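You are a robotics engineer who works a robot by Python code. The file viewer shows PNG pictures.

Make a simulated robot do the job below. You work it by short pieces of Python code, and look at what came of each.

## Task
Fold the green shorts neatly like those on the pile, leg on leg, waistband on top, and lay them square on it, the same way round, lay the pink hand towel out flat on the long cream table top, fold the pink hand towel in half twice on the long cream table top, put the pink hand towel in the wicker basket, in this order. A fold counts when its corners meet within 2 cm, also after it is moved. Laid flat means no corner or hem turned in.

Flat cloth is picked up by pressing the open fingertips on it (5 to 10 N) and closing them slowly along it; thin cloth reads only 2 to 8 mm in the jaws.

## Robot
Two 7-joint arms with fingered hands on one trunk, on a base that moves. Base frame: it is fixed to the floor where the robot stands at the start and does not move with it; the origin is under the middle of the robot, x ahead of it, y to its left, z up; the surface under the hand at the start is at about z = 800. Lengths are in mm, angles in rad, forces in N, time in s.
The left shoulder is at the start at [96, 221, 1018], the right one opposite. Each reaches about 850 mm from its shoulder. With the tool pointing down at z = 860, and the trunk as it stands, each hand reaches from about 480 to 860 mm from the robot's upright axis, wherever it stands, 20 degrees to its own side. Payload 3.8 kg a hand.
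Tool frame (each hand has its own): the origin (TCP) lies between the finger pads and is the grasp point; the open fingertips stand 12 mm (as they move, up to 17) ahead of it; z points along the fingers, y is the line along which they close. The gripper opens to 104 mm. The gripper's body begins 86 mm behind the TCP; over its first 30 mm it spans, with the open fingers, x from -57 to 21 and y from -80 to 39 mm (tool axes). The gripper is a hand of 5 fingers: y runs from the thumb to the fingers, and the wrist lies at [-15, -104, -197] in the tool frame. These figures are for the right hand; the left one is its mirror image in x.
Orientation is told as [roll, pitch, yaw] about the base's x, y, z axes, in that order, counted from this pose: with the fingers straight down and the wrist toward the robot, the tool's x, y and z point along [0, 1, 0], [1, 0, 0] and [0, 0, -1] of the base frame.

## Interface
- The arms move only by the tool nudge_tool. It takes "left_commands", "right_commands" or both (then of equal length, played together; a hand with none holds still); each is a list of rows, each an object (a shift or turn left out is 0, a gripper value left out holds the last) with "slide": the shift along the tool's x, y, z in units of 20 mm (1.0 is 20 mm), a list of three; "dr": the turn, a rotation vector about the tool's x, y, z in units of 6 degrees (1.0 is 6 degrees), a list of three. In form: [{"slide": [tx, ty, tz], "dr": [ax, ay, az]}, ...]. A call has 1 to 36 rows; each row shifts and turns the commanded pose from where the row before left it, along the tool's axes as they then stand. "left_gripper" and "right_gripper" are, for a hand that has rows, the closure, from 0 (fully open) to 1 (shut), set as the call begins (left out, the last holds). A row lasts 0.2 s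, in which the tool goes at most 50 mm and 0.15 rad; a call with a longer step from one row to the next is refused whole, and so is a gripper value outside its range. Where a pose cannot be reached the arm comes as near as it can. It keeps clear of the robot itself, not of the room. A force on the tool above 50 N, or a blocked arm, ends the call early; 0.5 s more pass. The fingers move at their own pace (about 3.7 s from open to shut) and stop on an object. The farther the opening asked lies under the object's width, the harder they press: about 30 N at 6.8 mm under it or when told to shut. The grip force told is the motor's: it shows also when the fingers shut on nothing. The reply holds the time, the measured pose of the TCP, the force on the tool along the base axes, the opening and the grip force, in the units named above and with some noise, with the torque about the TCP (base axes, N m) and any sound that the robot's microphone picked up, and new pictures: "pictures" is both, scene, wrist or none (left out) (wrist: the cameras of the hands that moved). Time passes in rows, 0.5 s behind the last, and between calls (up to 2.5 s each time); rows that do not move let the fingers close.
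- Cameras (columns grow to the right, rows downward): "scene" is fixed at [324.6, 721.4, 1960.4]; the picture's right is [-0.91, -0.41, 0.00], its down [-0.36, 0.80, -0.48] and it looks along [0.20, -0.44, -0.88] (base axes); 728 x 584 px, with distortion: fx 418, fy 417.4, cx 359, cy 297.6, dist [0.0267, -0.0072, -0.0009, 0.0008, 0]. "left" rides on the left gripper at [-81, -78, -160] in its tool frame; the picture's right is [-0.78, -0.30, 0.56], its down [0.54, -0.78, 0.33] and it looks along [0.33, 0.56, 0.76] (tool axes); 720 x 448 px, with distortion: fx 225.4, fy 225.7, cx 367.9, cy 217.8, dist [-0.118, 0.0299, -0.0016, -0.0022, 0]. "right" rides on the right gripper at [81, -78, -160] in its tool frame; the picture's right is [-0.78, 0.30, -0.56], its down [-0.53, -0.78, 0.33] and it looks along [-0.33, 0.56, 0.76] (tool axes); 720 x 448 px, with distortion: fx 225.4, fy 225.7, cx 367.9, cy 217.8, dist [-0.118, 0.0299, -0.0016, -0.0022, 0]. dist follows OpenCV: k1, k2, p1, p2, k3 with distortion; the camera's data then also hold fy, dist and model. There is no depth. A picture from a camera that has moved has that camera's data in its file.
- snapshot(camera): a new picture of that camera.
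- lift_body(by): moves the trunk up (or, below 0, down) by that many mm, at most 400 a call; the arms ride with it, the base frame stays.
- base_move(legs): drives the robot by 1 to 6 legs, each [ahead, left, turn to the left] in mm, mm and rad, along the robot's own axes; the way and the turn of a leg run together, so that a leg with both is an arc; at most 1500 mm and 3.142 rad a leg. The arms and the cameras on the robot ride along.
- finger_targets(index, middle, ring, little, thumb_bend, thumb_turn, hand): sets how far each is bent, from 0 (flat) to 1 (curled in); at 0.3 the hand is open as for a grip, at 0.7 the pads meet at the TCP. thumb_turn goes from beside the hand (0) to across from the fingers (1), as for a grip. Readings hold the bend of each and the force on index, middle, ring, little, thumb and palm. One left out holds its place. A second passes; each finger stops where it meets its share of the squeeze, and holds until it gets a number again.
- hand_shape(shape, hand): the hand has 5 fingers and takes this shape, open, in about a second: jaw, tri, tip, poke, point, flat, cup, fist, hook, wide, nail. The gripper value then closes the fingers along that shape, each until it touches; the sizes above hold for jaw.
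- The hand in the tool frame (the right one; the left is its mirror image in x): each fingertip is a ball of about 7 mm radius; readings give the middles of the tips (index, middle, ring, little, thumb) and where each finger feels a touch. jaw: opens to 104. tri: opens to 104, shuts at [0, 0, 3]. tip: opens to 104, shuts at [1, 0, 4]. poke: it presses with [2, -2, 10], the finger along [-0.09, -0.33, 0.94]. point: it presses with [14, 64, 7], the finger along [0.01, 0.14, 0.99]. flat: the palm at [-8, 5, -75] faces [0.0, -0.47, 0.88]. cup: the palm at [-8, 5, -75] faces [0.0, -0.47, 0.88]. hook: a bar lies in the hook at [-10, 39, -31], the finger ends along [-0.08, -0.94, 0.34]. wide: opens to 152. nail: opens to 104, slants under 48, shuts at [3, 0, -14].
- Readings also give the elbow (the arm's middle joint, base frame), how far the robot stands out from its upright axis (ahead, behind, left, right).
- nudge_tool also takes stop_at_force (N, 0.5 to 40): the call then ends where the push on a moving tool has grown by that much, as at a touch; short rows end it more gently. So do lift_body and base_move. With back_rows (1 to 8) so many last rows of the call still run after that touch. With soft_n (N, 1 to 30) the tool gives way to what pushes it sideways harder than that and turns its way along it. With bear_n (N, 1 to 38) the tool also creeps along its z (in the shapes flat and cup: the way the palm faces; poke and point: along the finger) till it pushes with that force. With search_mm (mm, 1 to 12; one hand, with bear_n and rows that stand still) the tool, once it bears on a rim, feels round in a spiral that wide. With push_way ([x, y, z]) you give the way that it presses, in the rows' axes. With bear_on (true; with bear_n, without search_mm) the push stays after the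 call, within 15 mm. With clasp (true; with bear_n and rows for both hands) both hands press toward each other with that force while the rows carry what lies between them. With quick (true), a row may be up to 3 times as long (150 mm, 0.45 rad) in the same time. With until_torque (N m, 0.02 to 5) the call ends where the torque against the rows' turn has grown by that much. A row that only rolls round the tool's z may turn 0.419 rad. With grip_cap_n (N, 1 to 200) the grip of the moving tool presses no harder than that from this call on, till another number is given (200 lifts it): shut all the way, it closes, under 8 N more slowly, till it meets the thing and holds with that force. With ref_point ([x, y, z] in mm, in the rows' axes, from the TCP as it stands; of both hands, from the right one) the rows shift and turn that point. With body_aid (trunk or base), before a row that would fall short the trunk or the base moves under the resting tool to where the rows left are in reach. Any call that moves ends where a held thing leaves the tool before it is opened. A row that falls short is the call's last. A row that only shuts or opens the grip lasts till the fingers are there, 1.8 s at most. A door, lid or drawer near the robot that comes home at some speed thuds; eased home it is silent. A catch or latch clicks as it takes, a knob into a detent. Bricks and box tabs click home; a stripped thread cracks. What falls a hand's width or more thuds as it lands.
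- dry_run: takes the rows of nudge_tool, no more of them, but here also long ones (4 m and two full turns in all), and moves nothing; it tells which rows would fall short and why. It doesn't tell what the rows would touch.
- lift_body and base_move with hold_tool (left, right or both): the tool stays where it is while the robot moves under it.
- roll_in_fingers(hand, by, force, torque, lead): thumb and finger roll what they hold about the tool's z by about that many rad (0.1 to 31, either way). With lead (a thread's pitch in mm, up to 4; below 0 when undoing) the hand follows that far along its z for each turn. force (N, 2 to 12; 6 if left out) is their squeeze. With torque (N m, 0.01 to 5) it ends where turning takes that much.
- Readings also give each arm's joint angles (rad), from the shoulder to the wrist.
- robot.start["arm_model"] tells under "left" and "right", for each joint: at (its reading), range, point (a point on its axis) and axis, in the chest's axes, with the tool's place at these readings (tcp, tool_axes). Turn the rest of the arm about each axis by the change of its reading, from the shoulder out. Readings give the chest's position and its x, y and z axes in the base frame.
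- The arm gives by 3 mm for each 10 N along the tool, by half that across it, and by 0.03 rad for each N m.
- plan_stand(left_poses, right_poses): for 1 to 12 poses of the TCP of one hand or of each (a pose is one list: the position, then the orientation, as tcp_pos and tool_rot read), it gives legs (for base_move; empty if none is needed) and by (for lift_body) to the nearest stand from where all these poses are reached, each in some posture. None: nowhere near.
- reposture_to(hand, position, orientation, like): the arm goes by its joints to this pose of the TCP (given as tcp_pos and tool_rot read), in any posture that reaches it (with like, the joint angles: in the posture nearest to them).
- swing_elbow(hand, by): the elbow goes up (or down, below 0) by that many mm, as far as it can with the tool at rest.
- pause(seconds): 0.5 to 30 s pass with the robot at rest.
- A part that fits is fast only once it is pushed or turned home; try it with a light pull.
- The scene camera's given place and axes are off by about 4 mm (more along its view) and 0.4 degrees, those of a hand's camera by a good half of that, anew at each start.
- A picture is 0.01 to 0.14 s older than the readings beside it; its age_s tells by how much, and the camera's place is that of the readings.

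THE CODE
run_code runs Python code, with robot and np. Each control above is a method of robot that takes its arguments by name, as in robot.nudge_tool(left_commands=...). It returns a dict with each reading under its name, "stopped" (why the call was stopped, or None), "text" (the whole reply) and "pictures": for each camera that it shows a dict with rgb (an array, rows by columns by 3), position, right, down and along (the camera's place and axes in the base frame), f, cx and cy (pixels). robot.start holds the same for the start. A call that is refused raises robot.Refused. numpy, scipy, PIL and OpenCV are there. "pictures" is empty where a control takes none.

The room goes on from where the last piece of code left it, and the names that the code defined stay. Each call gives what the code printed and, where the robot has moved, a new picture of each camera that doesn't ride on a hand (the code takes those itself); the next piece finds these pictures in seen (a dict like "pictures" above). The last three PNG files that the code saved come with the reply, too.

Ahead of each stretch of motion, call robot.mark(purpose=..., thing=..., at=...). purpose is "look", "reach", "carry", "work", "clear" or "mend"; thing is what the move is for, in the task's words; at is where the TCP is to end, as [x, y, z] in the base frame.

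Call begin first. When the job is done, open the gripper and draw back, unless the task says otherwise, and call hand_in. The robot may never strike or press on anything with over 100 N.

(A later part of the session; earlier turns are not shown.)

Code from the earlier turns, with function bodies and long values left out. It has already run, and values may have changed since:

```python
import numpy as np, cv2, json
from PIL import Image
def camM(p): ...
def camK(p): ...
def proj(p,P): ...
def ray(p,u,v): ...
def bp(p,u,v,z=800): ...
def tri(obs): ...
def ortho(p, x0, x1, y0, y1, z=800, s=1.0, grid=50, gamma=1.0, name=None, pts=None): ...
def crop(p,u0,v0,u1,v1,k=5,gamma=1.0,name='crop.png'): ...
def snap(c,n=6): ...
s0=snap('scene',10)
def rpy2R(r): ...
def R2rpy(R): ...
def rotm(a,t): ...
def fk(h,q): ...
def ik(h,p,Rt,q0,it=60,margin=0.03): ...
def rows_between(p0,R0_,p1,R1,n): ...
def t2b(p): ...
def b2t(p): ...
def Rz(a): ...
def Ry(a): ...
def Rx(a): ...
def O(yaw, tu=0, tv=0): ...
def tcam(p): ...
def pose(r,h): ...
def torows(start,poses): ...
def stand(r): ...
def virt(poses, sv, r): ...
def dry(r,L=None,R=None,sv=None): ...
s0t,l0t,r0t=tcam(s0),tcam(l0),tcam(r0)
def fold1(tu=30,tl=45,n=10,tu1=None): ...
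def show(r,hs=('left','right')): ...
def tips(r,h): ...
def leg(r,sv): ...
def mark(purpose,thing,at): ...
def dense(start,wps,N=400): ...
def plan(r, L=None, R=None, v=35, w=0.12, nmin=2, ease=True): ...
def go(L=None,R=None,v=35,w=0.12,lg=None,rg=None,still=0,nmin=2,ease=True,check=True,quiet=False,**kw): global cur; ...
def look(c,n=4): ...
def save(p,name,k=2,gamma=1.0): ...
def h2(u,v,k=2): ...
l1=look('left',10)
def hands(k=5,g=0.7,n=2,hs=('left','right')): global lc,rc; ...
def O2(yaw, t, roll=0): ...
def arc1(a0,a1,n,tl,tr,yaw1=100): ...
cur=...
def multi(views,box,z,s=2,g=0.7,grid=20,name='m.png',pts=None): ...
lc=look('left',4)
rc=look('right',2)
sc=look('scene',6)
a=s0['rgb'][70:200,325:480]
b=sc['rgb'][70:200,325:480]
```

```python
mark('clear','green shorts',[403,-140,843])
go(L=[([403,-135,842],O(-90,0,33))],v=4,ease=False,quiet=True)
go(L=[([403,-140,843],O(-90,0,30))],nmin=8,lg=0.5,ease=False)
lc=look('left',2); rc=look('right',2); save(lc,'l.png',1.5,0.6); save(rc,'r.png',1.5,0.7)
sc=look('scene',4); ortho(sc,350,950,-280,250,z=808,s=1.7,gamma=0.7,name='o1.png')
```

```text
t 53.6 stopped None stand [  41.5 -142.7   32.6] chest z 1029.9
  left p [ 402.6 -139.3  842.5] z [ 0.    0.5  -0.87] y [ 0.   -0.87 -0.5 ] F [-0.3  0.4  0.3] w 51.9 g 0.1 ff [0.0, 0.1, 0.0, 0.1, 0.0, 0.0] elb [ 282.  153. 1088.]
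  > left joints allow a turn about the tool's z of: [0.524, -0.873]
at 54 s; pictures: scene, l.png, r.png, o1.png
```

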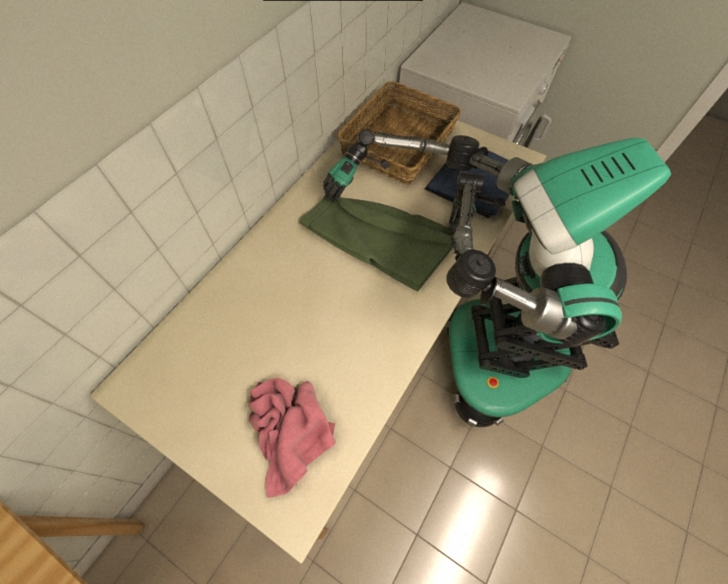

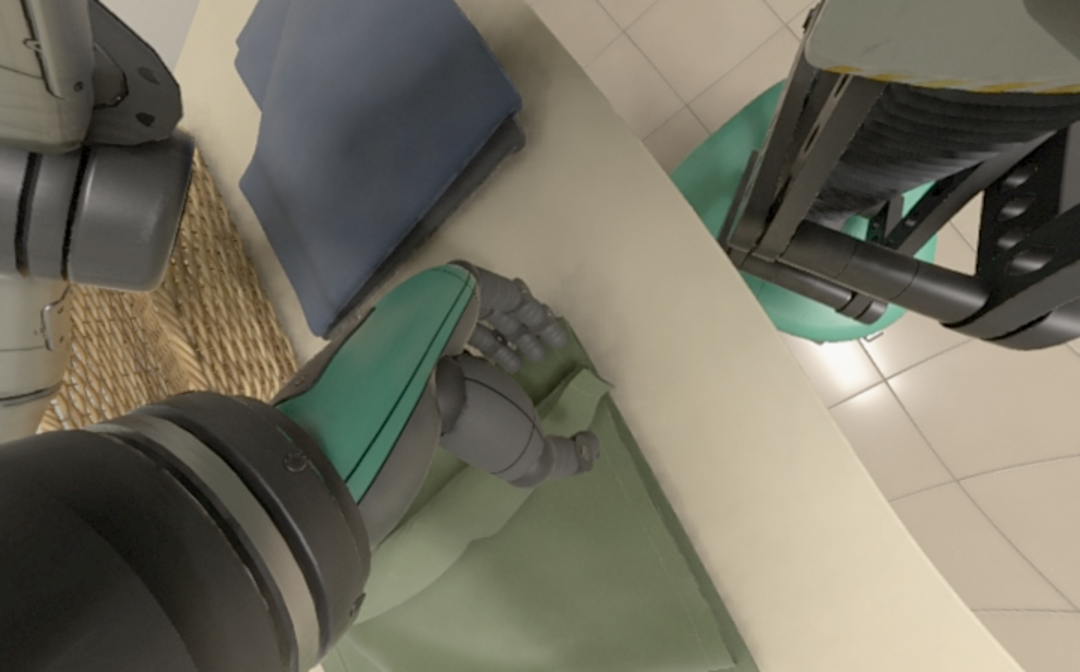

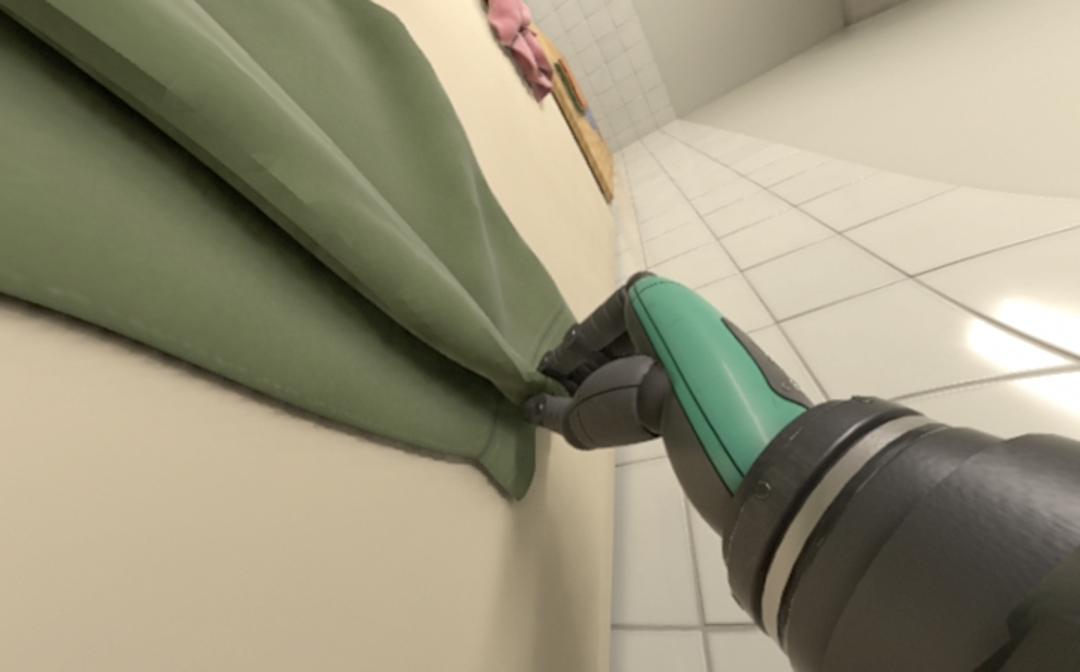

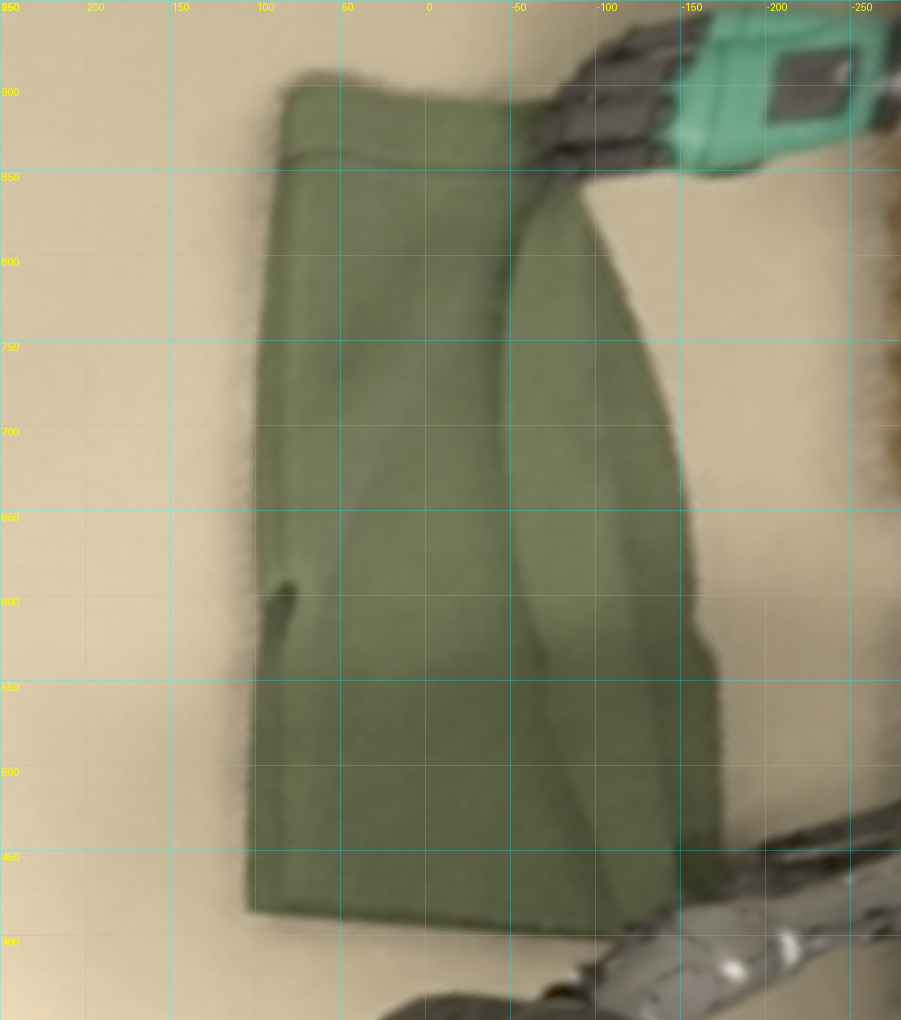

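```python
Rl=O(-90,0,-12); th=np.array([0,-44,2.3])
T=lambda p,R=Rl: (np.array(p,float)-R@th,R)
mark('mend','green shorts',T([600,-140,818])[0])
go(L=[T([418,-84,848],O(-90,0,8)),T([428,-78,816.5])],lg=0.3,v=12,w=0.09,still=1,quiet=True)
show(cur,['left']); print(tips(cur,'left').round(1))
lc=look('left',2); save(lc,'l0.png',1.5,0.6)
go(L=[T([430,-118,816.5]),T([440,-158,818]),T([490,-163,819]),T([560,-152,819]),T([630,-138,819])],v=14)
lc=look('left',2); save(lc,'l.png',1.5,0.6)
sc=look('scene',4); ortho(sc,350,950,-280,250,z=808,s=1.7,gamma=0.7,name='o1.png')
```

```text
t 56.3 stopped None stand [  41.5 -142.7   32.6] chest z 1028.8
  left p [ 428.  -120.5  828.2] z [ 0.   -0.21 -0.98] y [ 0.   -0.98  0.21] F [ 0.3 -0.1  0. ] w 72.2 g 0.1 ff [0.1, 0.1, 0.0, 0.0, 0.1, 0.0] elb [231. 273. 968.]
  > left joints allow a turn about the tool's z of: [1.92, -3.316]
[[ 421.8 -163.8  833.4]
 [ 438.8 -163.7  833.7]
 [ 454.7 -162.8  836.7]
 [ 469.3 -161.   850.3]
 [ 428.4  -77.7  816.8]]
Traceback (most recent call last):
  File "code25", line 8, in <module>
    go(L=[T([430,-118,816.5]),T([440,-158,818]),T([490,-163,819]),T([560,-152,819]),T([630,-138,819])],v=14)
    ~~^^^^^^^^^^^^^^^^^^^^^^^^^^^^^^^^^^^^^^^^^^^^^^^^^^^^^^^^^^^^^^^^^^^^^^^^^^^^^^^^^^^^^^^^^^^^^^^^^^^^^^
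  File "code8", line 49, in go
    if 'fall short' in t: raise Exception(t)
                          ^^^^^^^^^^^^^^^^^^
Exception: left hand would fall short: row 17, 18, 19, 20, 21, 22 (row 17: joint 2 at its end (1 is at the shoulder); short by 9.0 mm and 0.0 rad; no clear posture reaches the last pose from here; it does with the base 71.0 mm ahead and -71.0 to the left; it does with the tool turned by [-0.07, -0.506, 0.105] rad about the base axes; with body_aid the robot looks for a place from which the rows are in reach)
left fingertips at the last pose, as now bent (base frame): [[585.0, -312.0, 834.0], [602.0, -315.0, 834.0], [617.0, -317.0, 838.0], [633.0, -317.0, 851.0], [603.0, -229.0, 817.0]]
at 56 s; pictures: scene, l0.png
```

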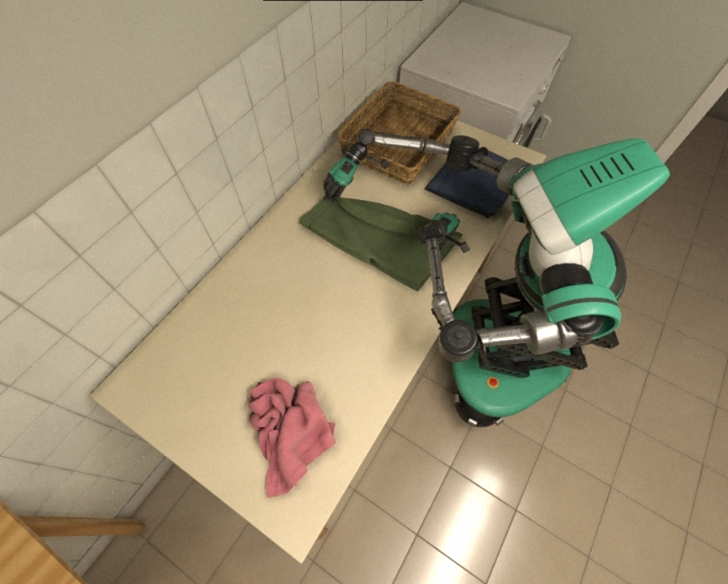

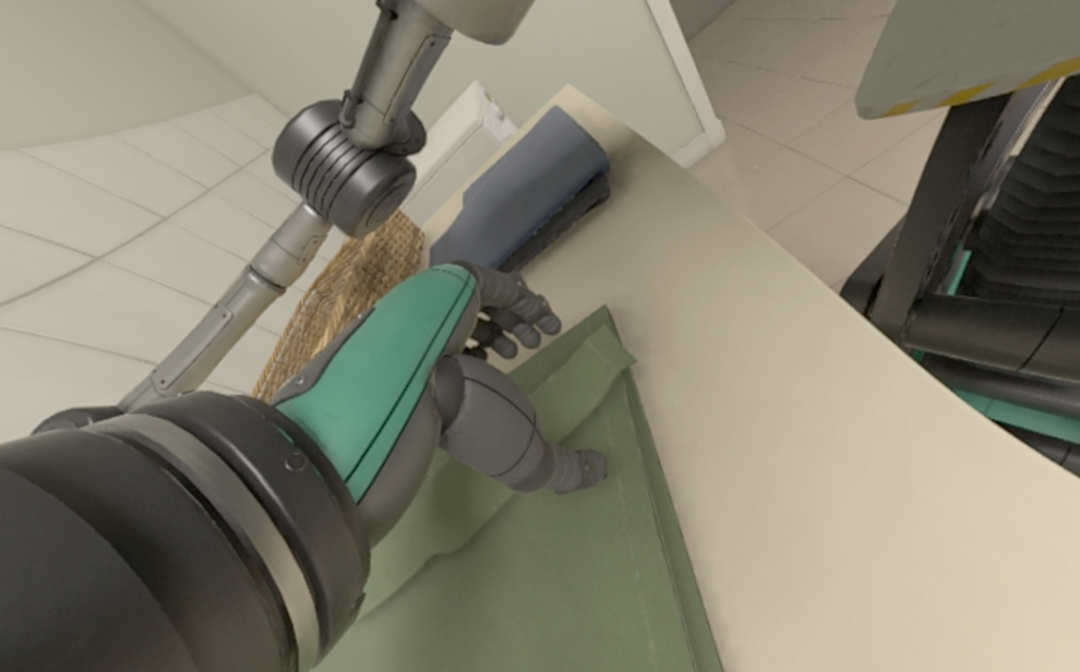

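```python
mark('mend','green shorts',T([490,-160,819])[0])
go(L=[T([430,-118,816.5]),T([438,-156,818]),T([480,-162,819],O(-82,0,0)@Rx(0) if False else O(-84,0,-12))],v=12)
lc=look('left',2); save(lc,'l.png',1.5,0.6)
sc=look('scene',4); ortho(sc,350,950,-280,250,z=808,s=1.7,gamma=0.7,name='o1.png')
```

```text
t 59.4 stopped None stand [  41.5 -142.7   32.6] chest z 1030.1
  left p [ 484.5 -204.9  829.3] z [-0.   -0.2  -0.98] y [ 0.1  -0.97  0.2 ] F [ 0.1  0.  -0.3] w 72.5 g 0.0 ff [0.1, 0.0, 0.1, 0.0, 0.0, 0.0] elb [277. 190. 982.]
  > left joints allow a turn about the tool's z of: [0.698, -1.92]
at 60 s; pictures: scene, l.png, o1.png
```

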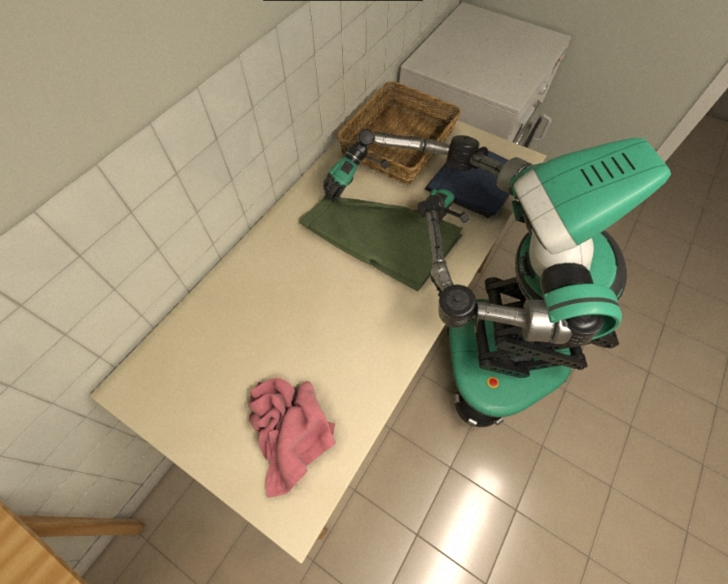

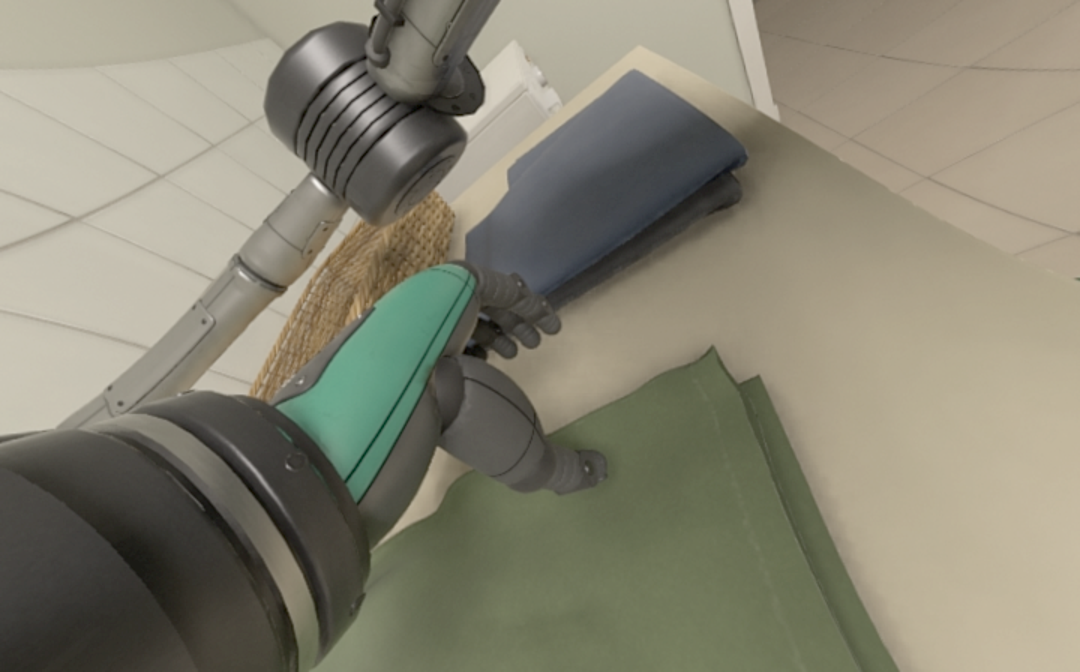

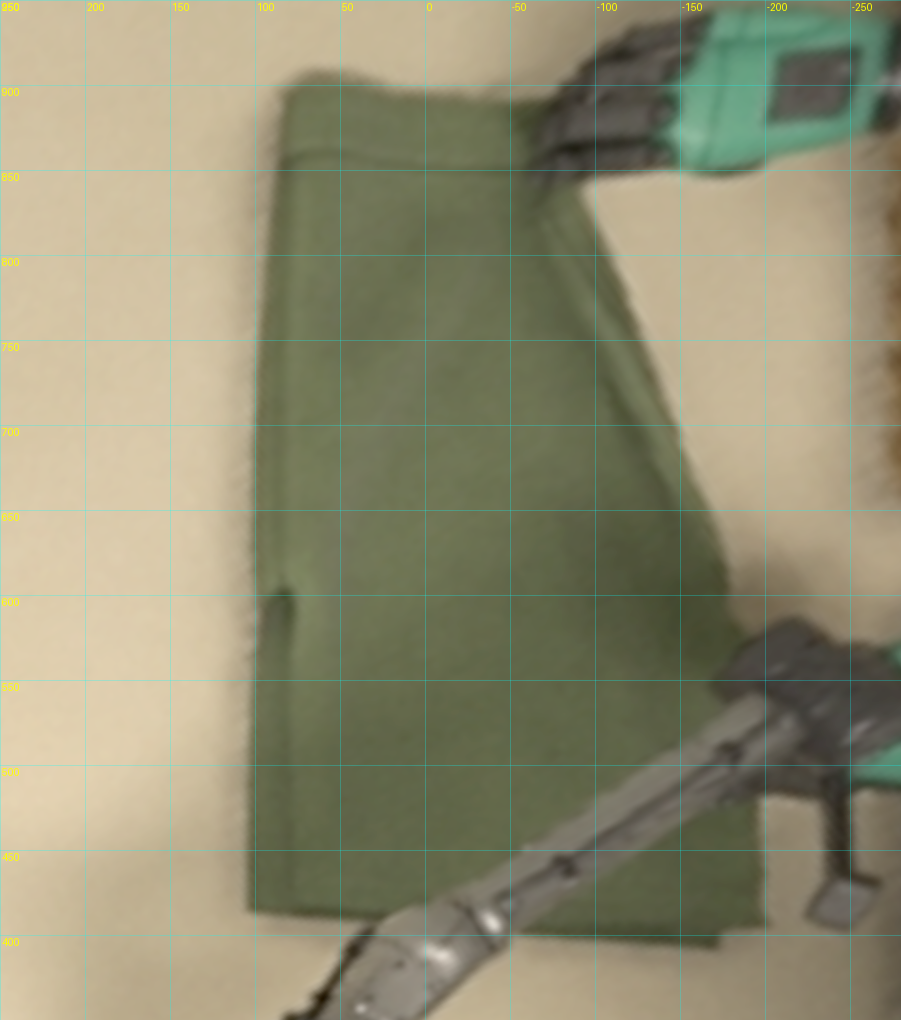

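```python
mark('clear','green shorts',[790,-110,930])
go(R=[([844,-52,846],Rx(18)@O2(102,18))],nmin=7,rg=0.5,ease=False,quiet=True)
go(R=[([835,-70,885],Rx(10)@O2(95,18)),([790,-90,945],O2(80,12))],v=22)
lc=look('left',3); rc=look('right',3); save(rc,'r.png',1.5,0.6)
sc=look('scene',4); ortho(sc,350,950,-280,250,z=808,s=1.7,gamma=0.7,name='o1.png')
ortho(lc,350,650,-240,150,z=808,s=3,grid=20,gamma=0.5,name='o2.png')
```

```text
t 63.7 stopped None stand [  41.5 -142.7   32.6] chest z 1029.3
  right p [789.8 -90.3 944.3] z [ 0.21 -0.04 -0.98] y [ 0.18  0.98 -0.  ] F [-0.2  0.8 -0.2] w 51.9 g 0.0 ff [0.1, 0.1, 0.1, 0.0, 0.0, 0.0] elb [ 512. -393. 1028.]
  > right joints allow a turn about the tool's z of: [3.316, -0.873]
at 64 s; pictures: scene, r.png, o1.png, o2.png
```

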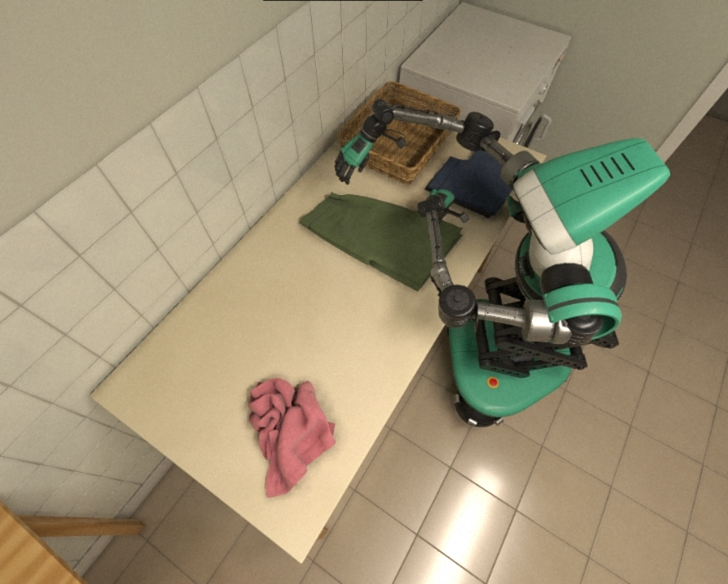

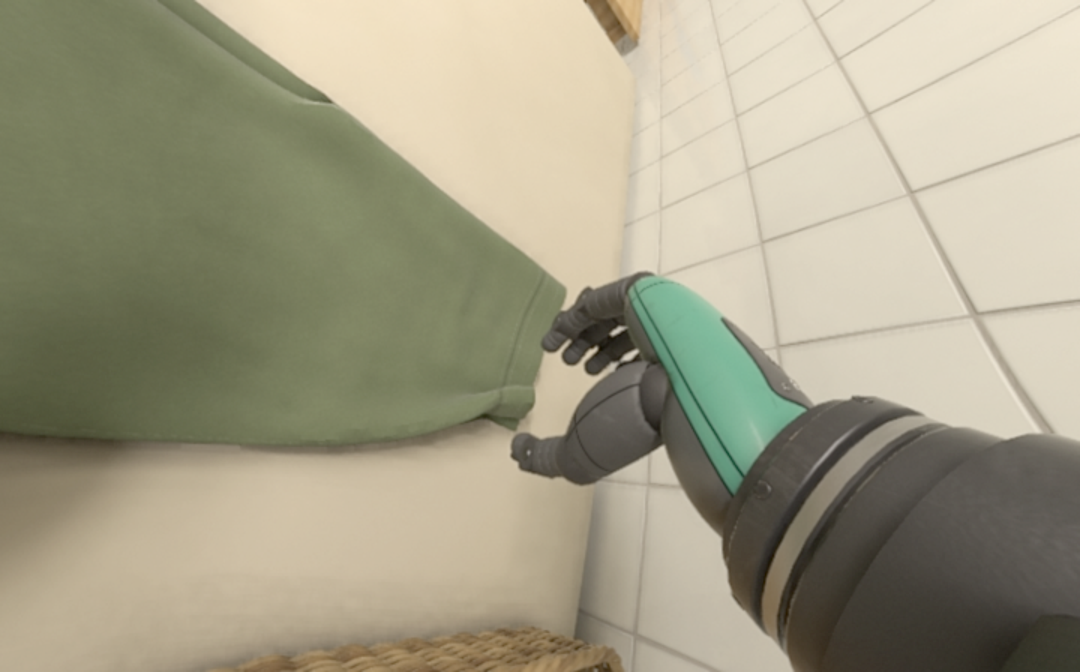

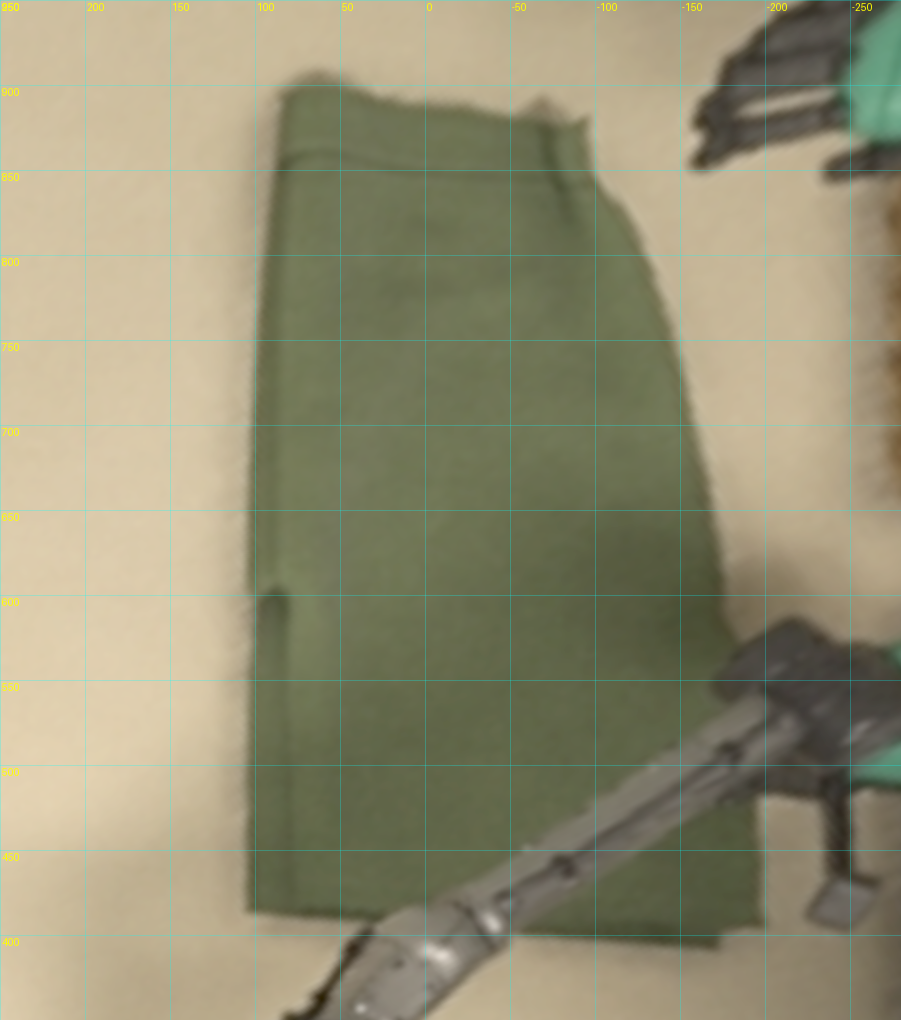

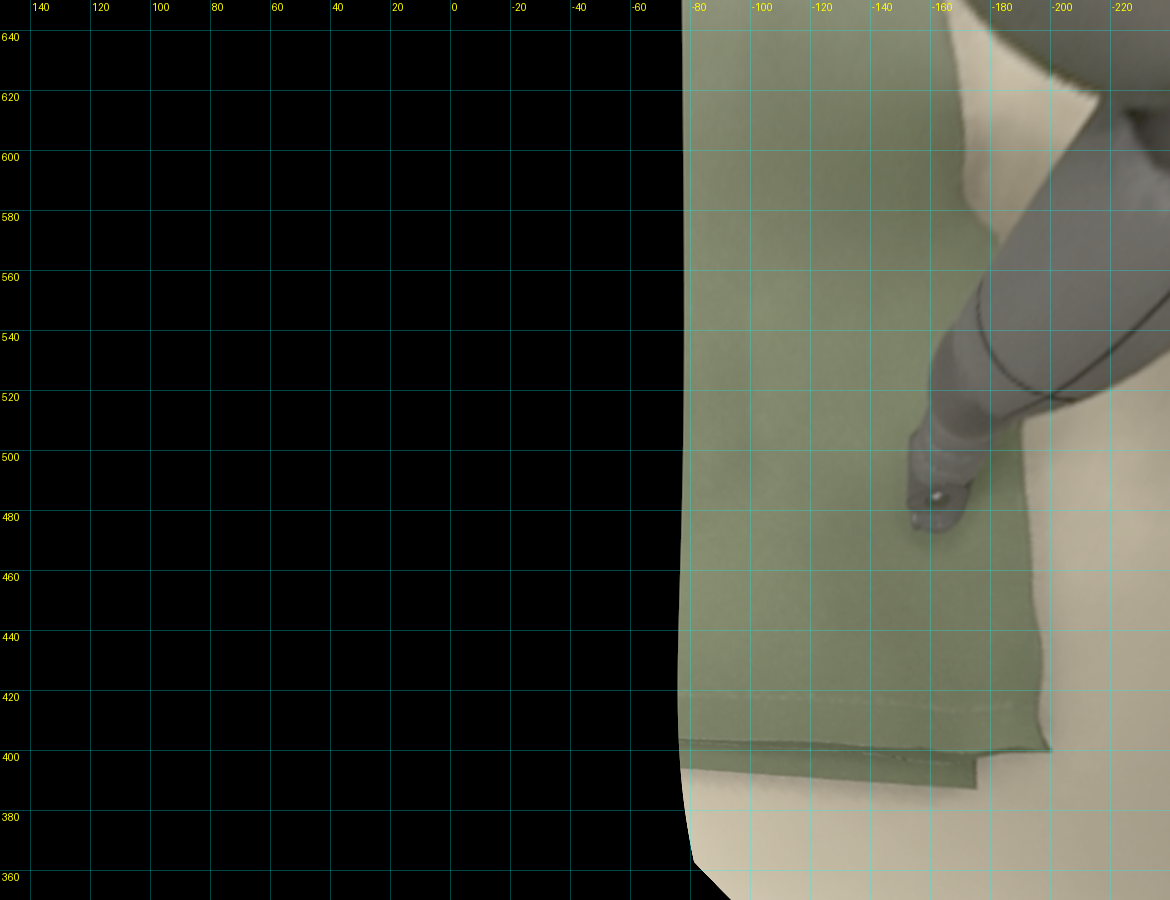

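```python
mark('mend','green shorts',T([422,85,815])[0])
go(L=[T([470,-130,840]),T([435,30,842]),T([428,58,822])],v=30,quiet=True)
show(cur,['left'])
lc=look('left',3); ortho(lc,350,650,-220,150,z=808,s=3,grid=20,gamma=0.5,name='o1.png')
go(L=[T([428,58,811])],v=1.2,ease=False,stop_at_force=1.0)
print(tips(cur,'left').round(1))
lc=look('left',3); save(lc,'l.png',1.5,0.6)
```

```text
t 66.3 stopped None stand [  41.5 -142.7   32.6] chest z 1029.8
  left p [427.8  16.  832. ] z [ 0.   -0.22 -0.98] y [ 0.   -0.98  0.22] F [ 0.3 -0.3  0. ] w 72.5 g 0.0 ff [0.1, 0.1, 0.1, 0.0, 0.0, 0.0] elb [164. 333. 965.]
  > left joints allow a turn about the tool's z of: [2.269, -3.491]
t 68.5 stopped stopped in row 8 (left hand): the force on the tool changed by as much as was asked; the commanded pose now lies on the row's line, as far along as the tool got stand [  41.5 -142.7   32.6] chest z 1029.8
  left p [428.6  15.8 826.2] z [-0.   -0.21 -0.98] y [ 0.   -0.98  0.21] F [0.1 0.  0.4] w 72.2 g 0.0 ff [0.1, 0.0, 0.1, 0.1, 0.1, 0.1] elb [167. 332. 964.]
  > left joints allow a turn about the tool's z of: [2.269, -3.491]
  > stopped in row 8 (left hand): the force on the tool changed by as much as was asked; the commanded pose now lies on the row's line, as far along as the tool got
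[[422.4 -27.5 831.2]
 [439.4 -27.4 831.4]
 [455.4 -26.4 834.4]
 [470.  -24.8 847.9]
 [428.2  58.7 814.2]]
at 68 s; pictures: scene, o1.png, l.png
```

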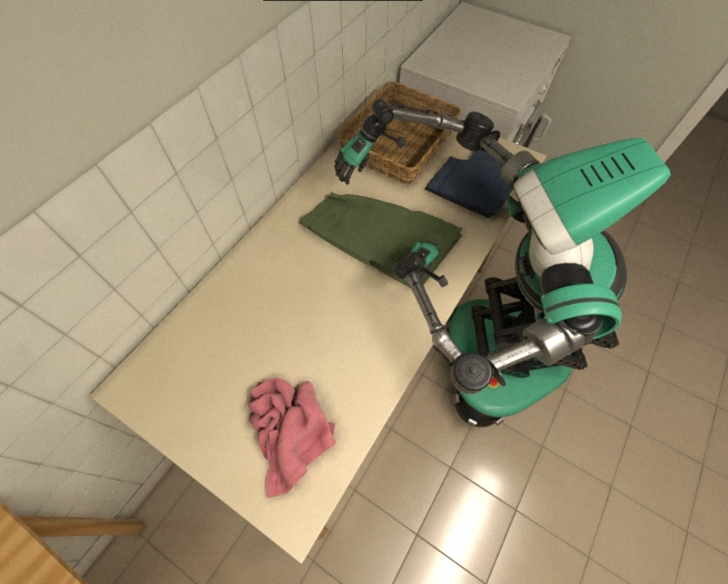

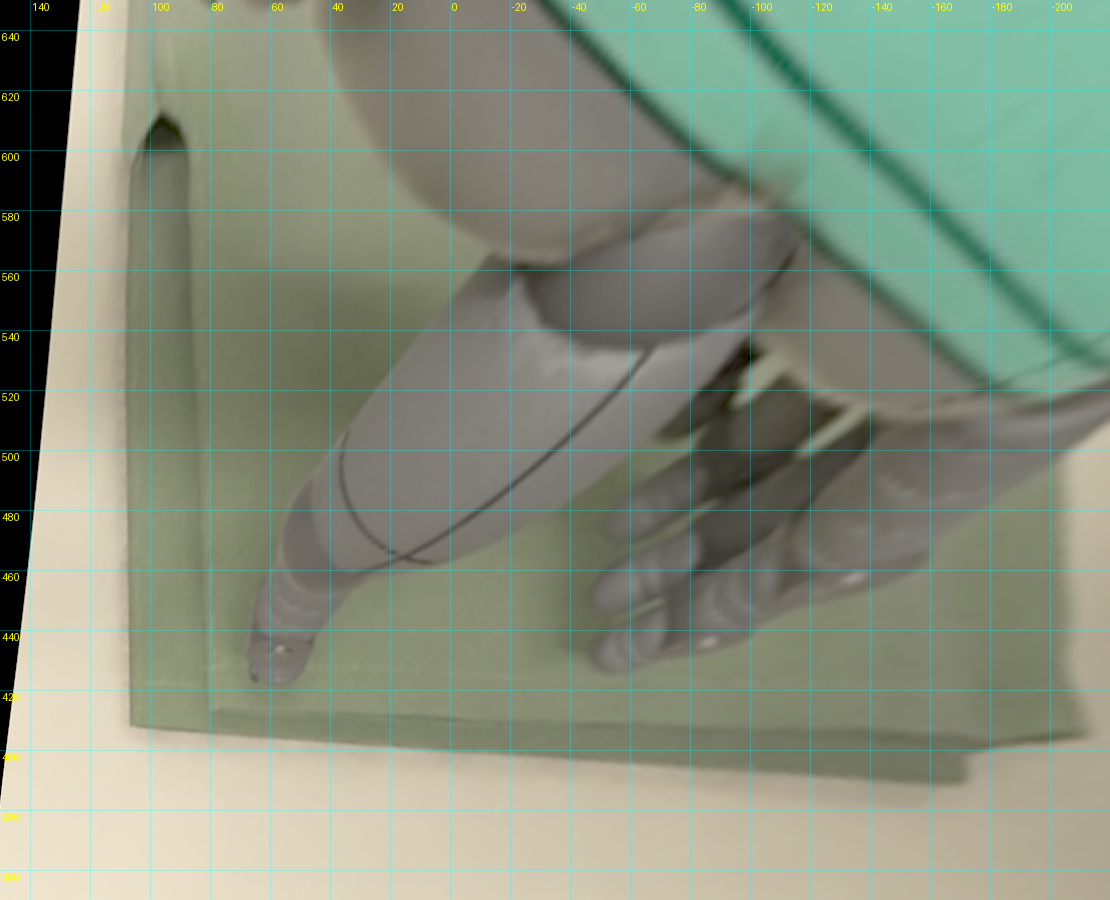

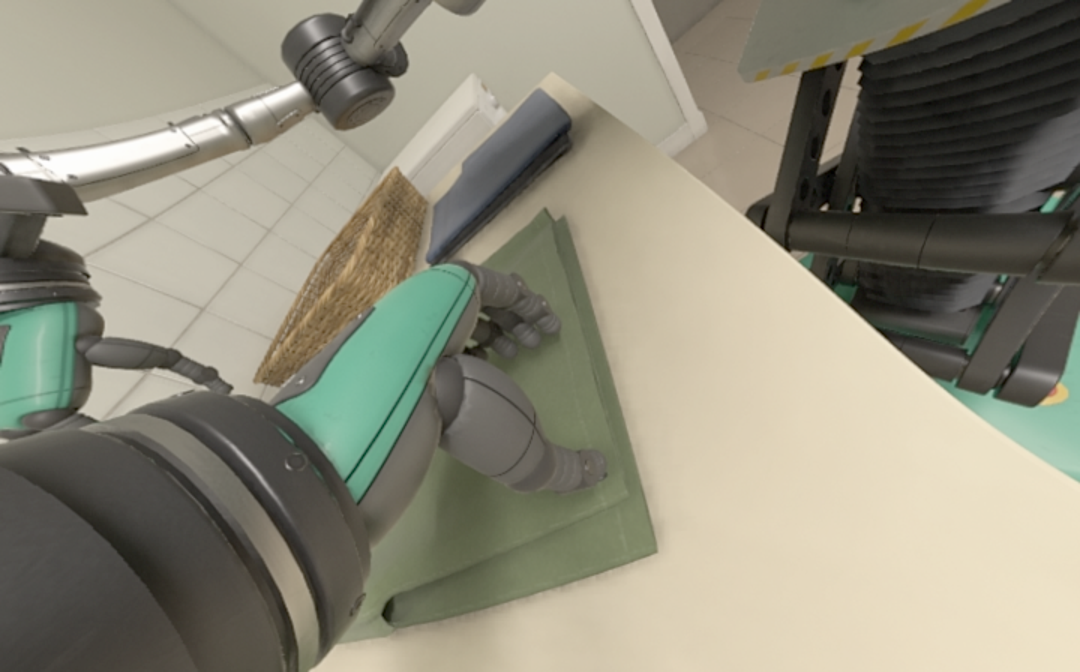

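```python
p,R=pose(cur,'left')
go(L=[(p+[-2,14,-1.0],R)],v=3,ease=False)
print(tips(cur,'left').round(1))
lc=look('left',3); ortho(lc,350,650,-220,150,z=808,s=3,grid=20,gamma=0.5,name='o1.png')
```

```text
t 69.9 stopped None stand [  41.5 -142.7   32.6] chest z 1029.8
  left p [426.2  29.3 825.7] z [-0.   -0.21 -0.98] y [ 0.   -0.98  0.21] F [ 1.1 -1.4  1.3] w 72.5 g 0.1 ff [0.0, 0.1, 0.0, 0.0, 0.0, 0.0] elb [159. 337. 962.]
  > left joints allow a turn about the tool's z of: [2.269, -4.189]
[[419.9 -14.  830.8]
 [436.9 -13.9 831. ]
 [452.8 -13.  834. ]
 [467.4 -11.3 847.4]
 [425.8  72.1 813.6]]
at 70 s; pictures: scene, o1.png
```

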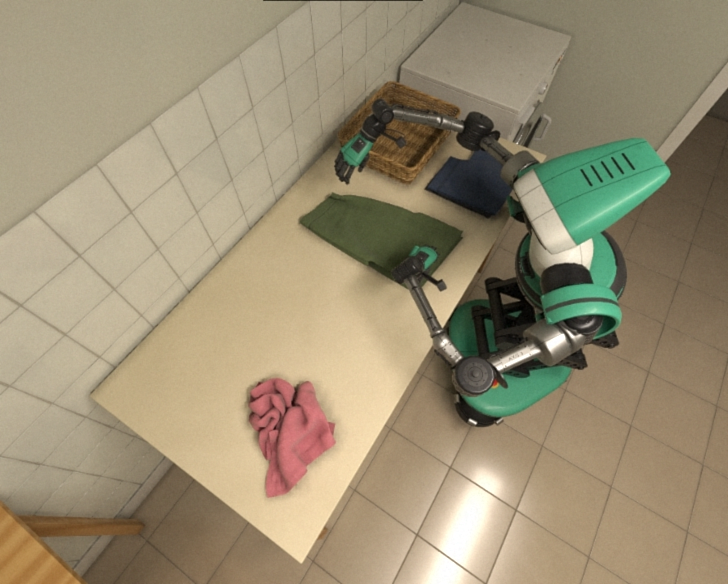

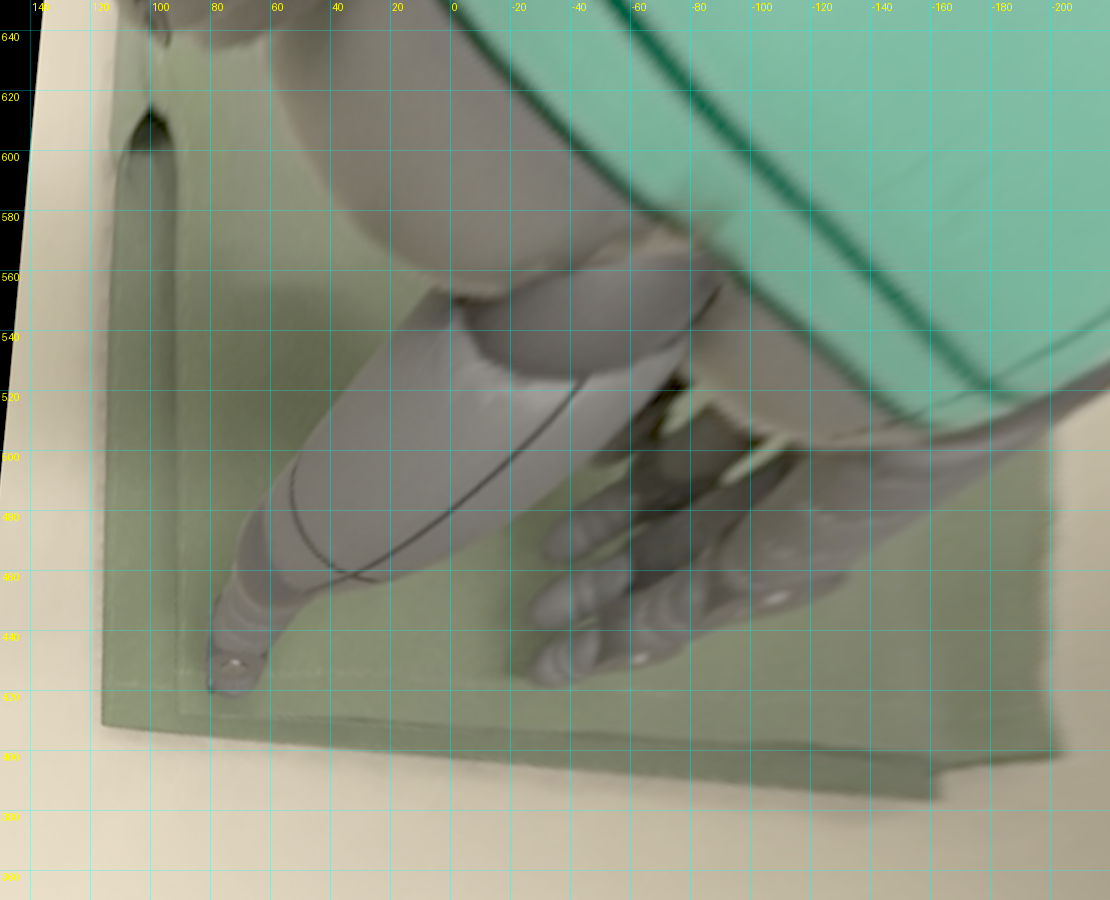

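```python
thr=np.array([0.3,-44,2.3])
def TR(p,yaw,lean=12,t=0):
    R=O(yaw)@Ry(-t)@Rx(-lean); return (np.array(p,float)-R@thr,R)
print(TR([385,-150,812],0)[0], TR([385,-150,812],0)[1][:,2])
pl,Rl_=pose(cur,'left')
for yaw in (-40,0,40,80,120,150):
    W=[TR([520,-170,900],(80+yaw)/2),TR([385,-150,850],yaw),TR([385,-150,812],yaw)]
    print(yaw,dry(cur,R=W)[:170])
sc=look('scene',6); rc=look('right',2); lc=look('left',4)
crop(s0,325,70,480,200,k=7,gamma=0.7,name='c1.png')
crop(l1,165,35,275,180,k=6,gamma=0.7,name='c2.png')
crop(lc,160,100,300,270,k=5,gamma=0.7,name='c3.png')
```

```text
[ 427.56029754 -150.3         823.39785388] [ 0.20791169  0.         -0.9781476 ]
-40 right hand would fall short: row 1, 2, 3 (row 1: joint 4 at its end (1 is at the shoulder); short by 37.0 mm and 0.175 rad; the last pose is in reach with the trunk moved
0 right hand would fall short: row 1, 2, 3 (row 1: joint 4 at its end (1 is at the shoulder); short by 24.0 mm and 0.07 rad; the last pose is in reach with the trunk moved 
40 right hand would fall short: row 2, 3 (row 2: joint 4 at its end (1 is at the shoulder); short by 135.0 mm and 0.349 rad; the last pose is in reach with the trunk moved b
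80 right hand would fall short: row 2, 3 (row 2: joint 4 at its end (1 is at the shoulder); short by 113.0 mm and 0.0 rad; the last pose is in reach with the trunk moved by 
120 right hand would fall short: row 2, 3 (row 2: joint 4 at its end (1 is at the shoulder); short by 59.0 mm and 0.122 rad; the last pose is in reach with the trunk moved by
150 every row is in reach
at 70 s; pictures: scene, c1.png, c2.png, c3.png
```

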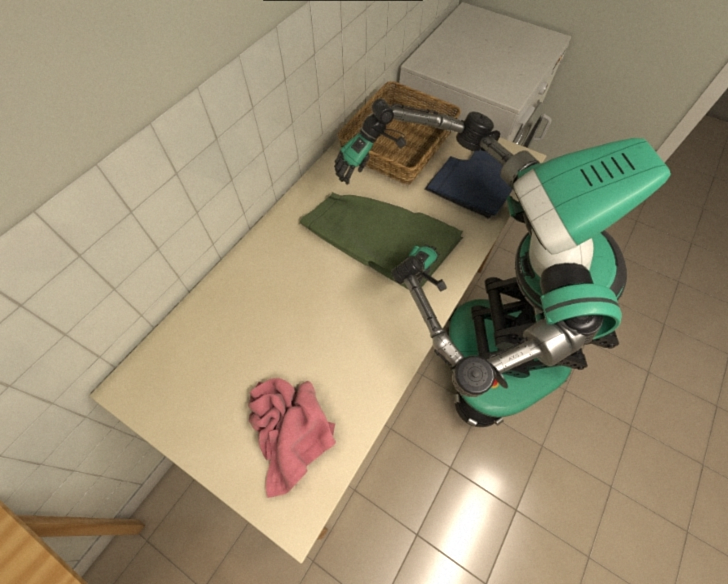

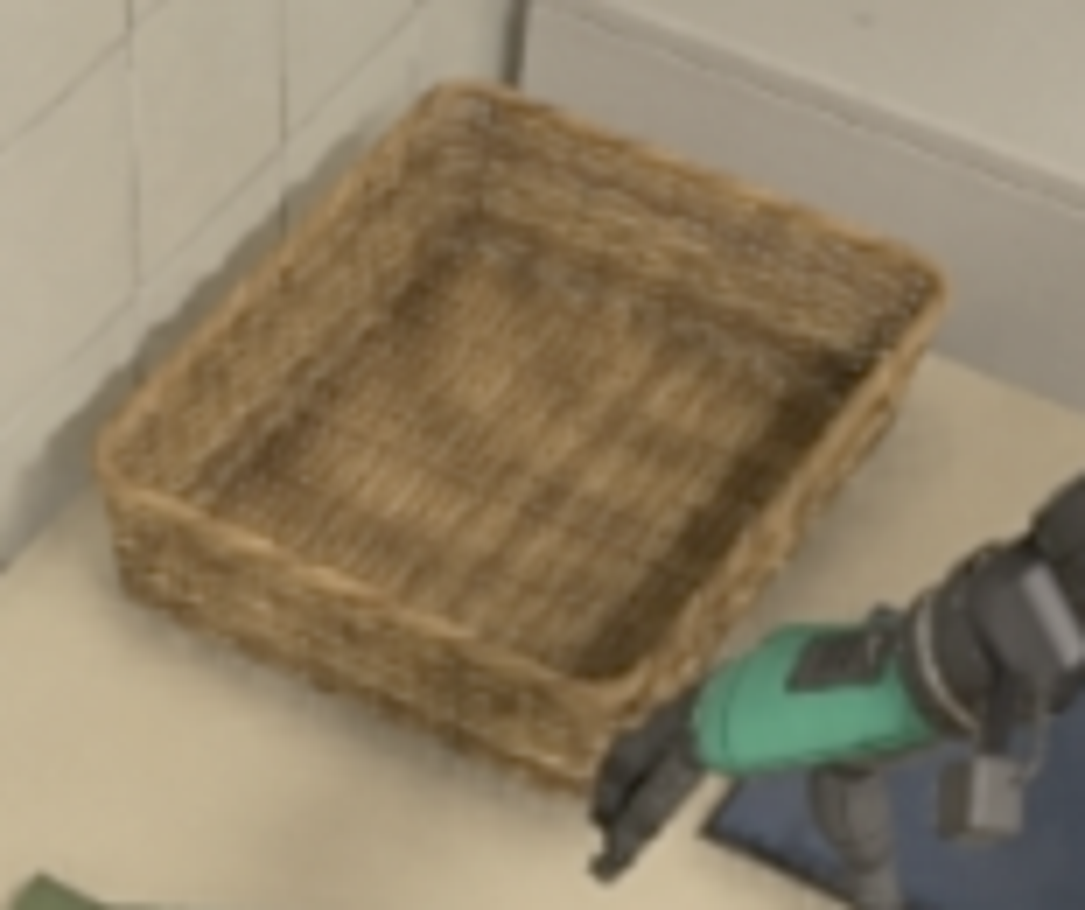

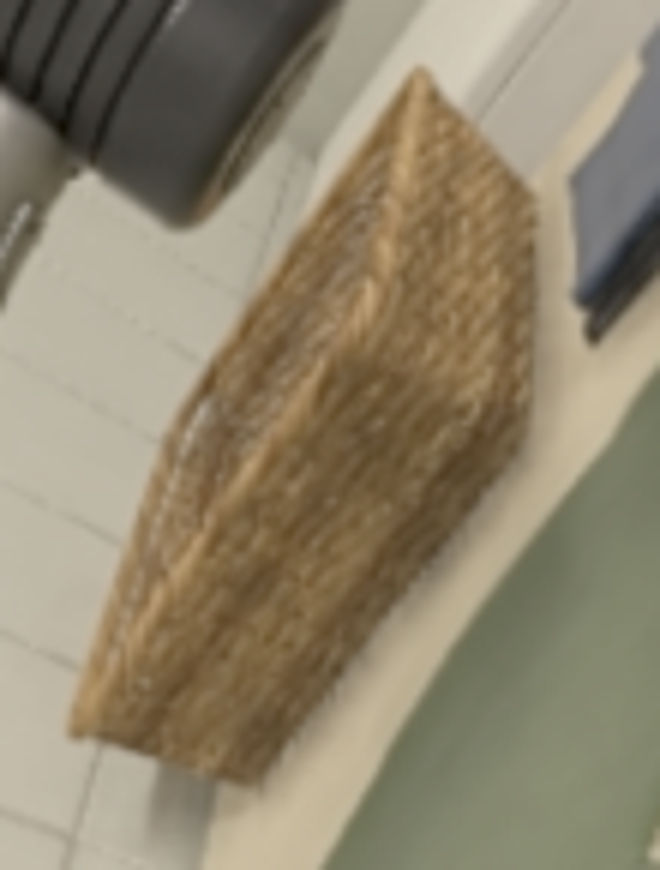

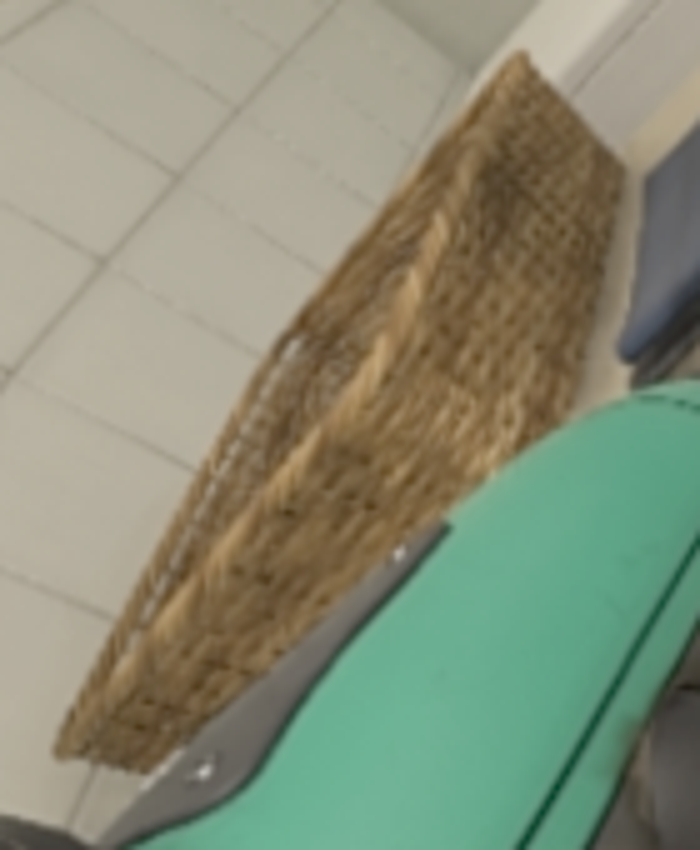

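```python
print('rim NR',tri([(s0t,458.8,108.8),(l1,234.5,45.8),(lc,263.5,109.9)]))
print('rim FL',tri([(s0t,339.2,133.8),(l1,176.5,157),(lc,170.7,249.9)]))
ortho(s0t,600,1050,-750,-200,z=915,s=2,name='o2.png',gamma=0.7)
mark('mend','green shorts',TR([384,-152,812],150)[0])
go(R=[TR([600,-150,935],105),TR([440,-165,890],138),TR([386,-155,835],150)],v=38,w=0.11,rg=0.3)
print(tips(cur,'right').round(1))
rc=look('right',3); save(rc,'r.png',1.5,0.6)
ortho(rc,340,480,-240,-60,z=805,s=6,grid=10,gamma=0.5,name='o1.png')
```

```text
rim NR (array([ 649.39462023, -632.17255879,  901.84341871]), [np.float64(0.3023637602662975), np.float64(2.0839384880248844), np.float64(1.8297671460317766)])
rim FL (array([ 967.82491028, -272.37992851,  895.06782972]), [np.float64(8.518245377329531), np.float64(5.200301443585717), np.float64(4.263586398643446)])
t 74.1 stopped None stand [  41.5 -142.7   32.6] chest z 1030.1
  right p [ 349.5 -133.6  846.8] z [-0.18  0.1  -0.98] y [-0.85  0.49  0.2 ] F [-0.4  0.1  0.1] w 72.9 g 0.1 ff [0.0, 0.0, 0.1, 0.0, 0.0, 0.1] elb [ 415. -515. 1023.]
  > right joints allow a turn about the tool's z of: [0.0, -2.269]
[[ 309.4 -117.1  852. ]
 [ 317.7 -102.   851.2]
 [ 326.1  -87.7  855.3]
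 [ 335.4  -75.6  869.6]
 [ 385.8 -155.3  834.2]]
at 74 s; pictures: scene, o2.png, r.png, o1.png
```

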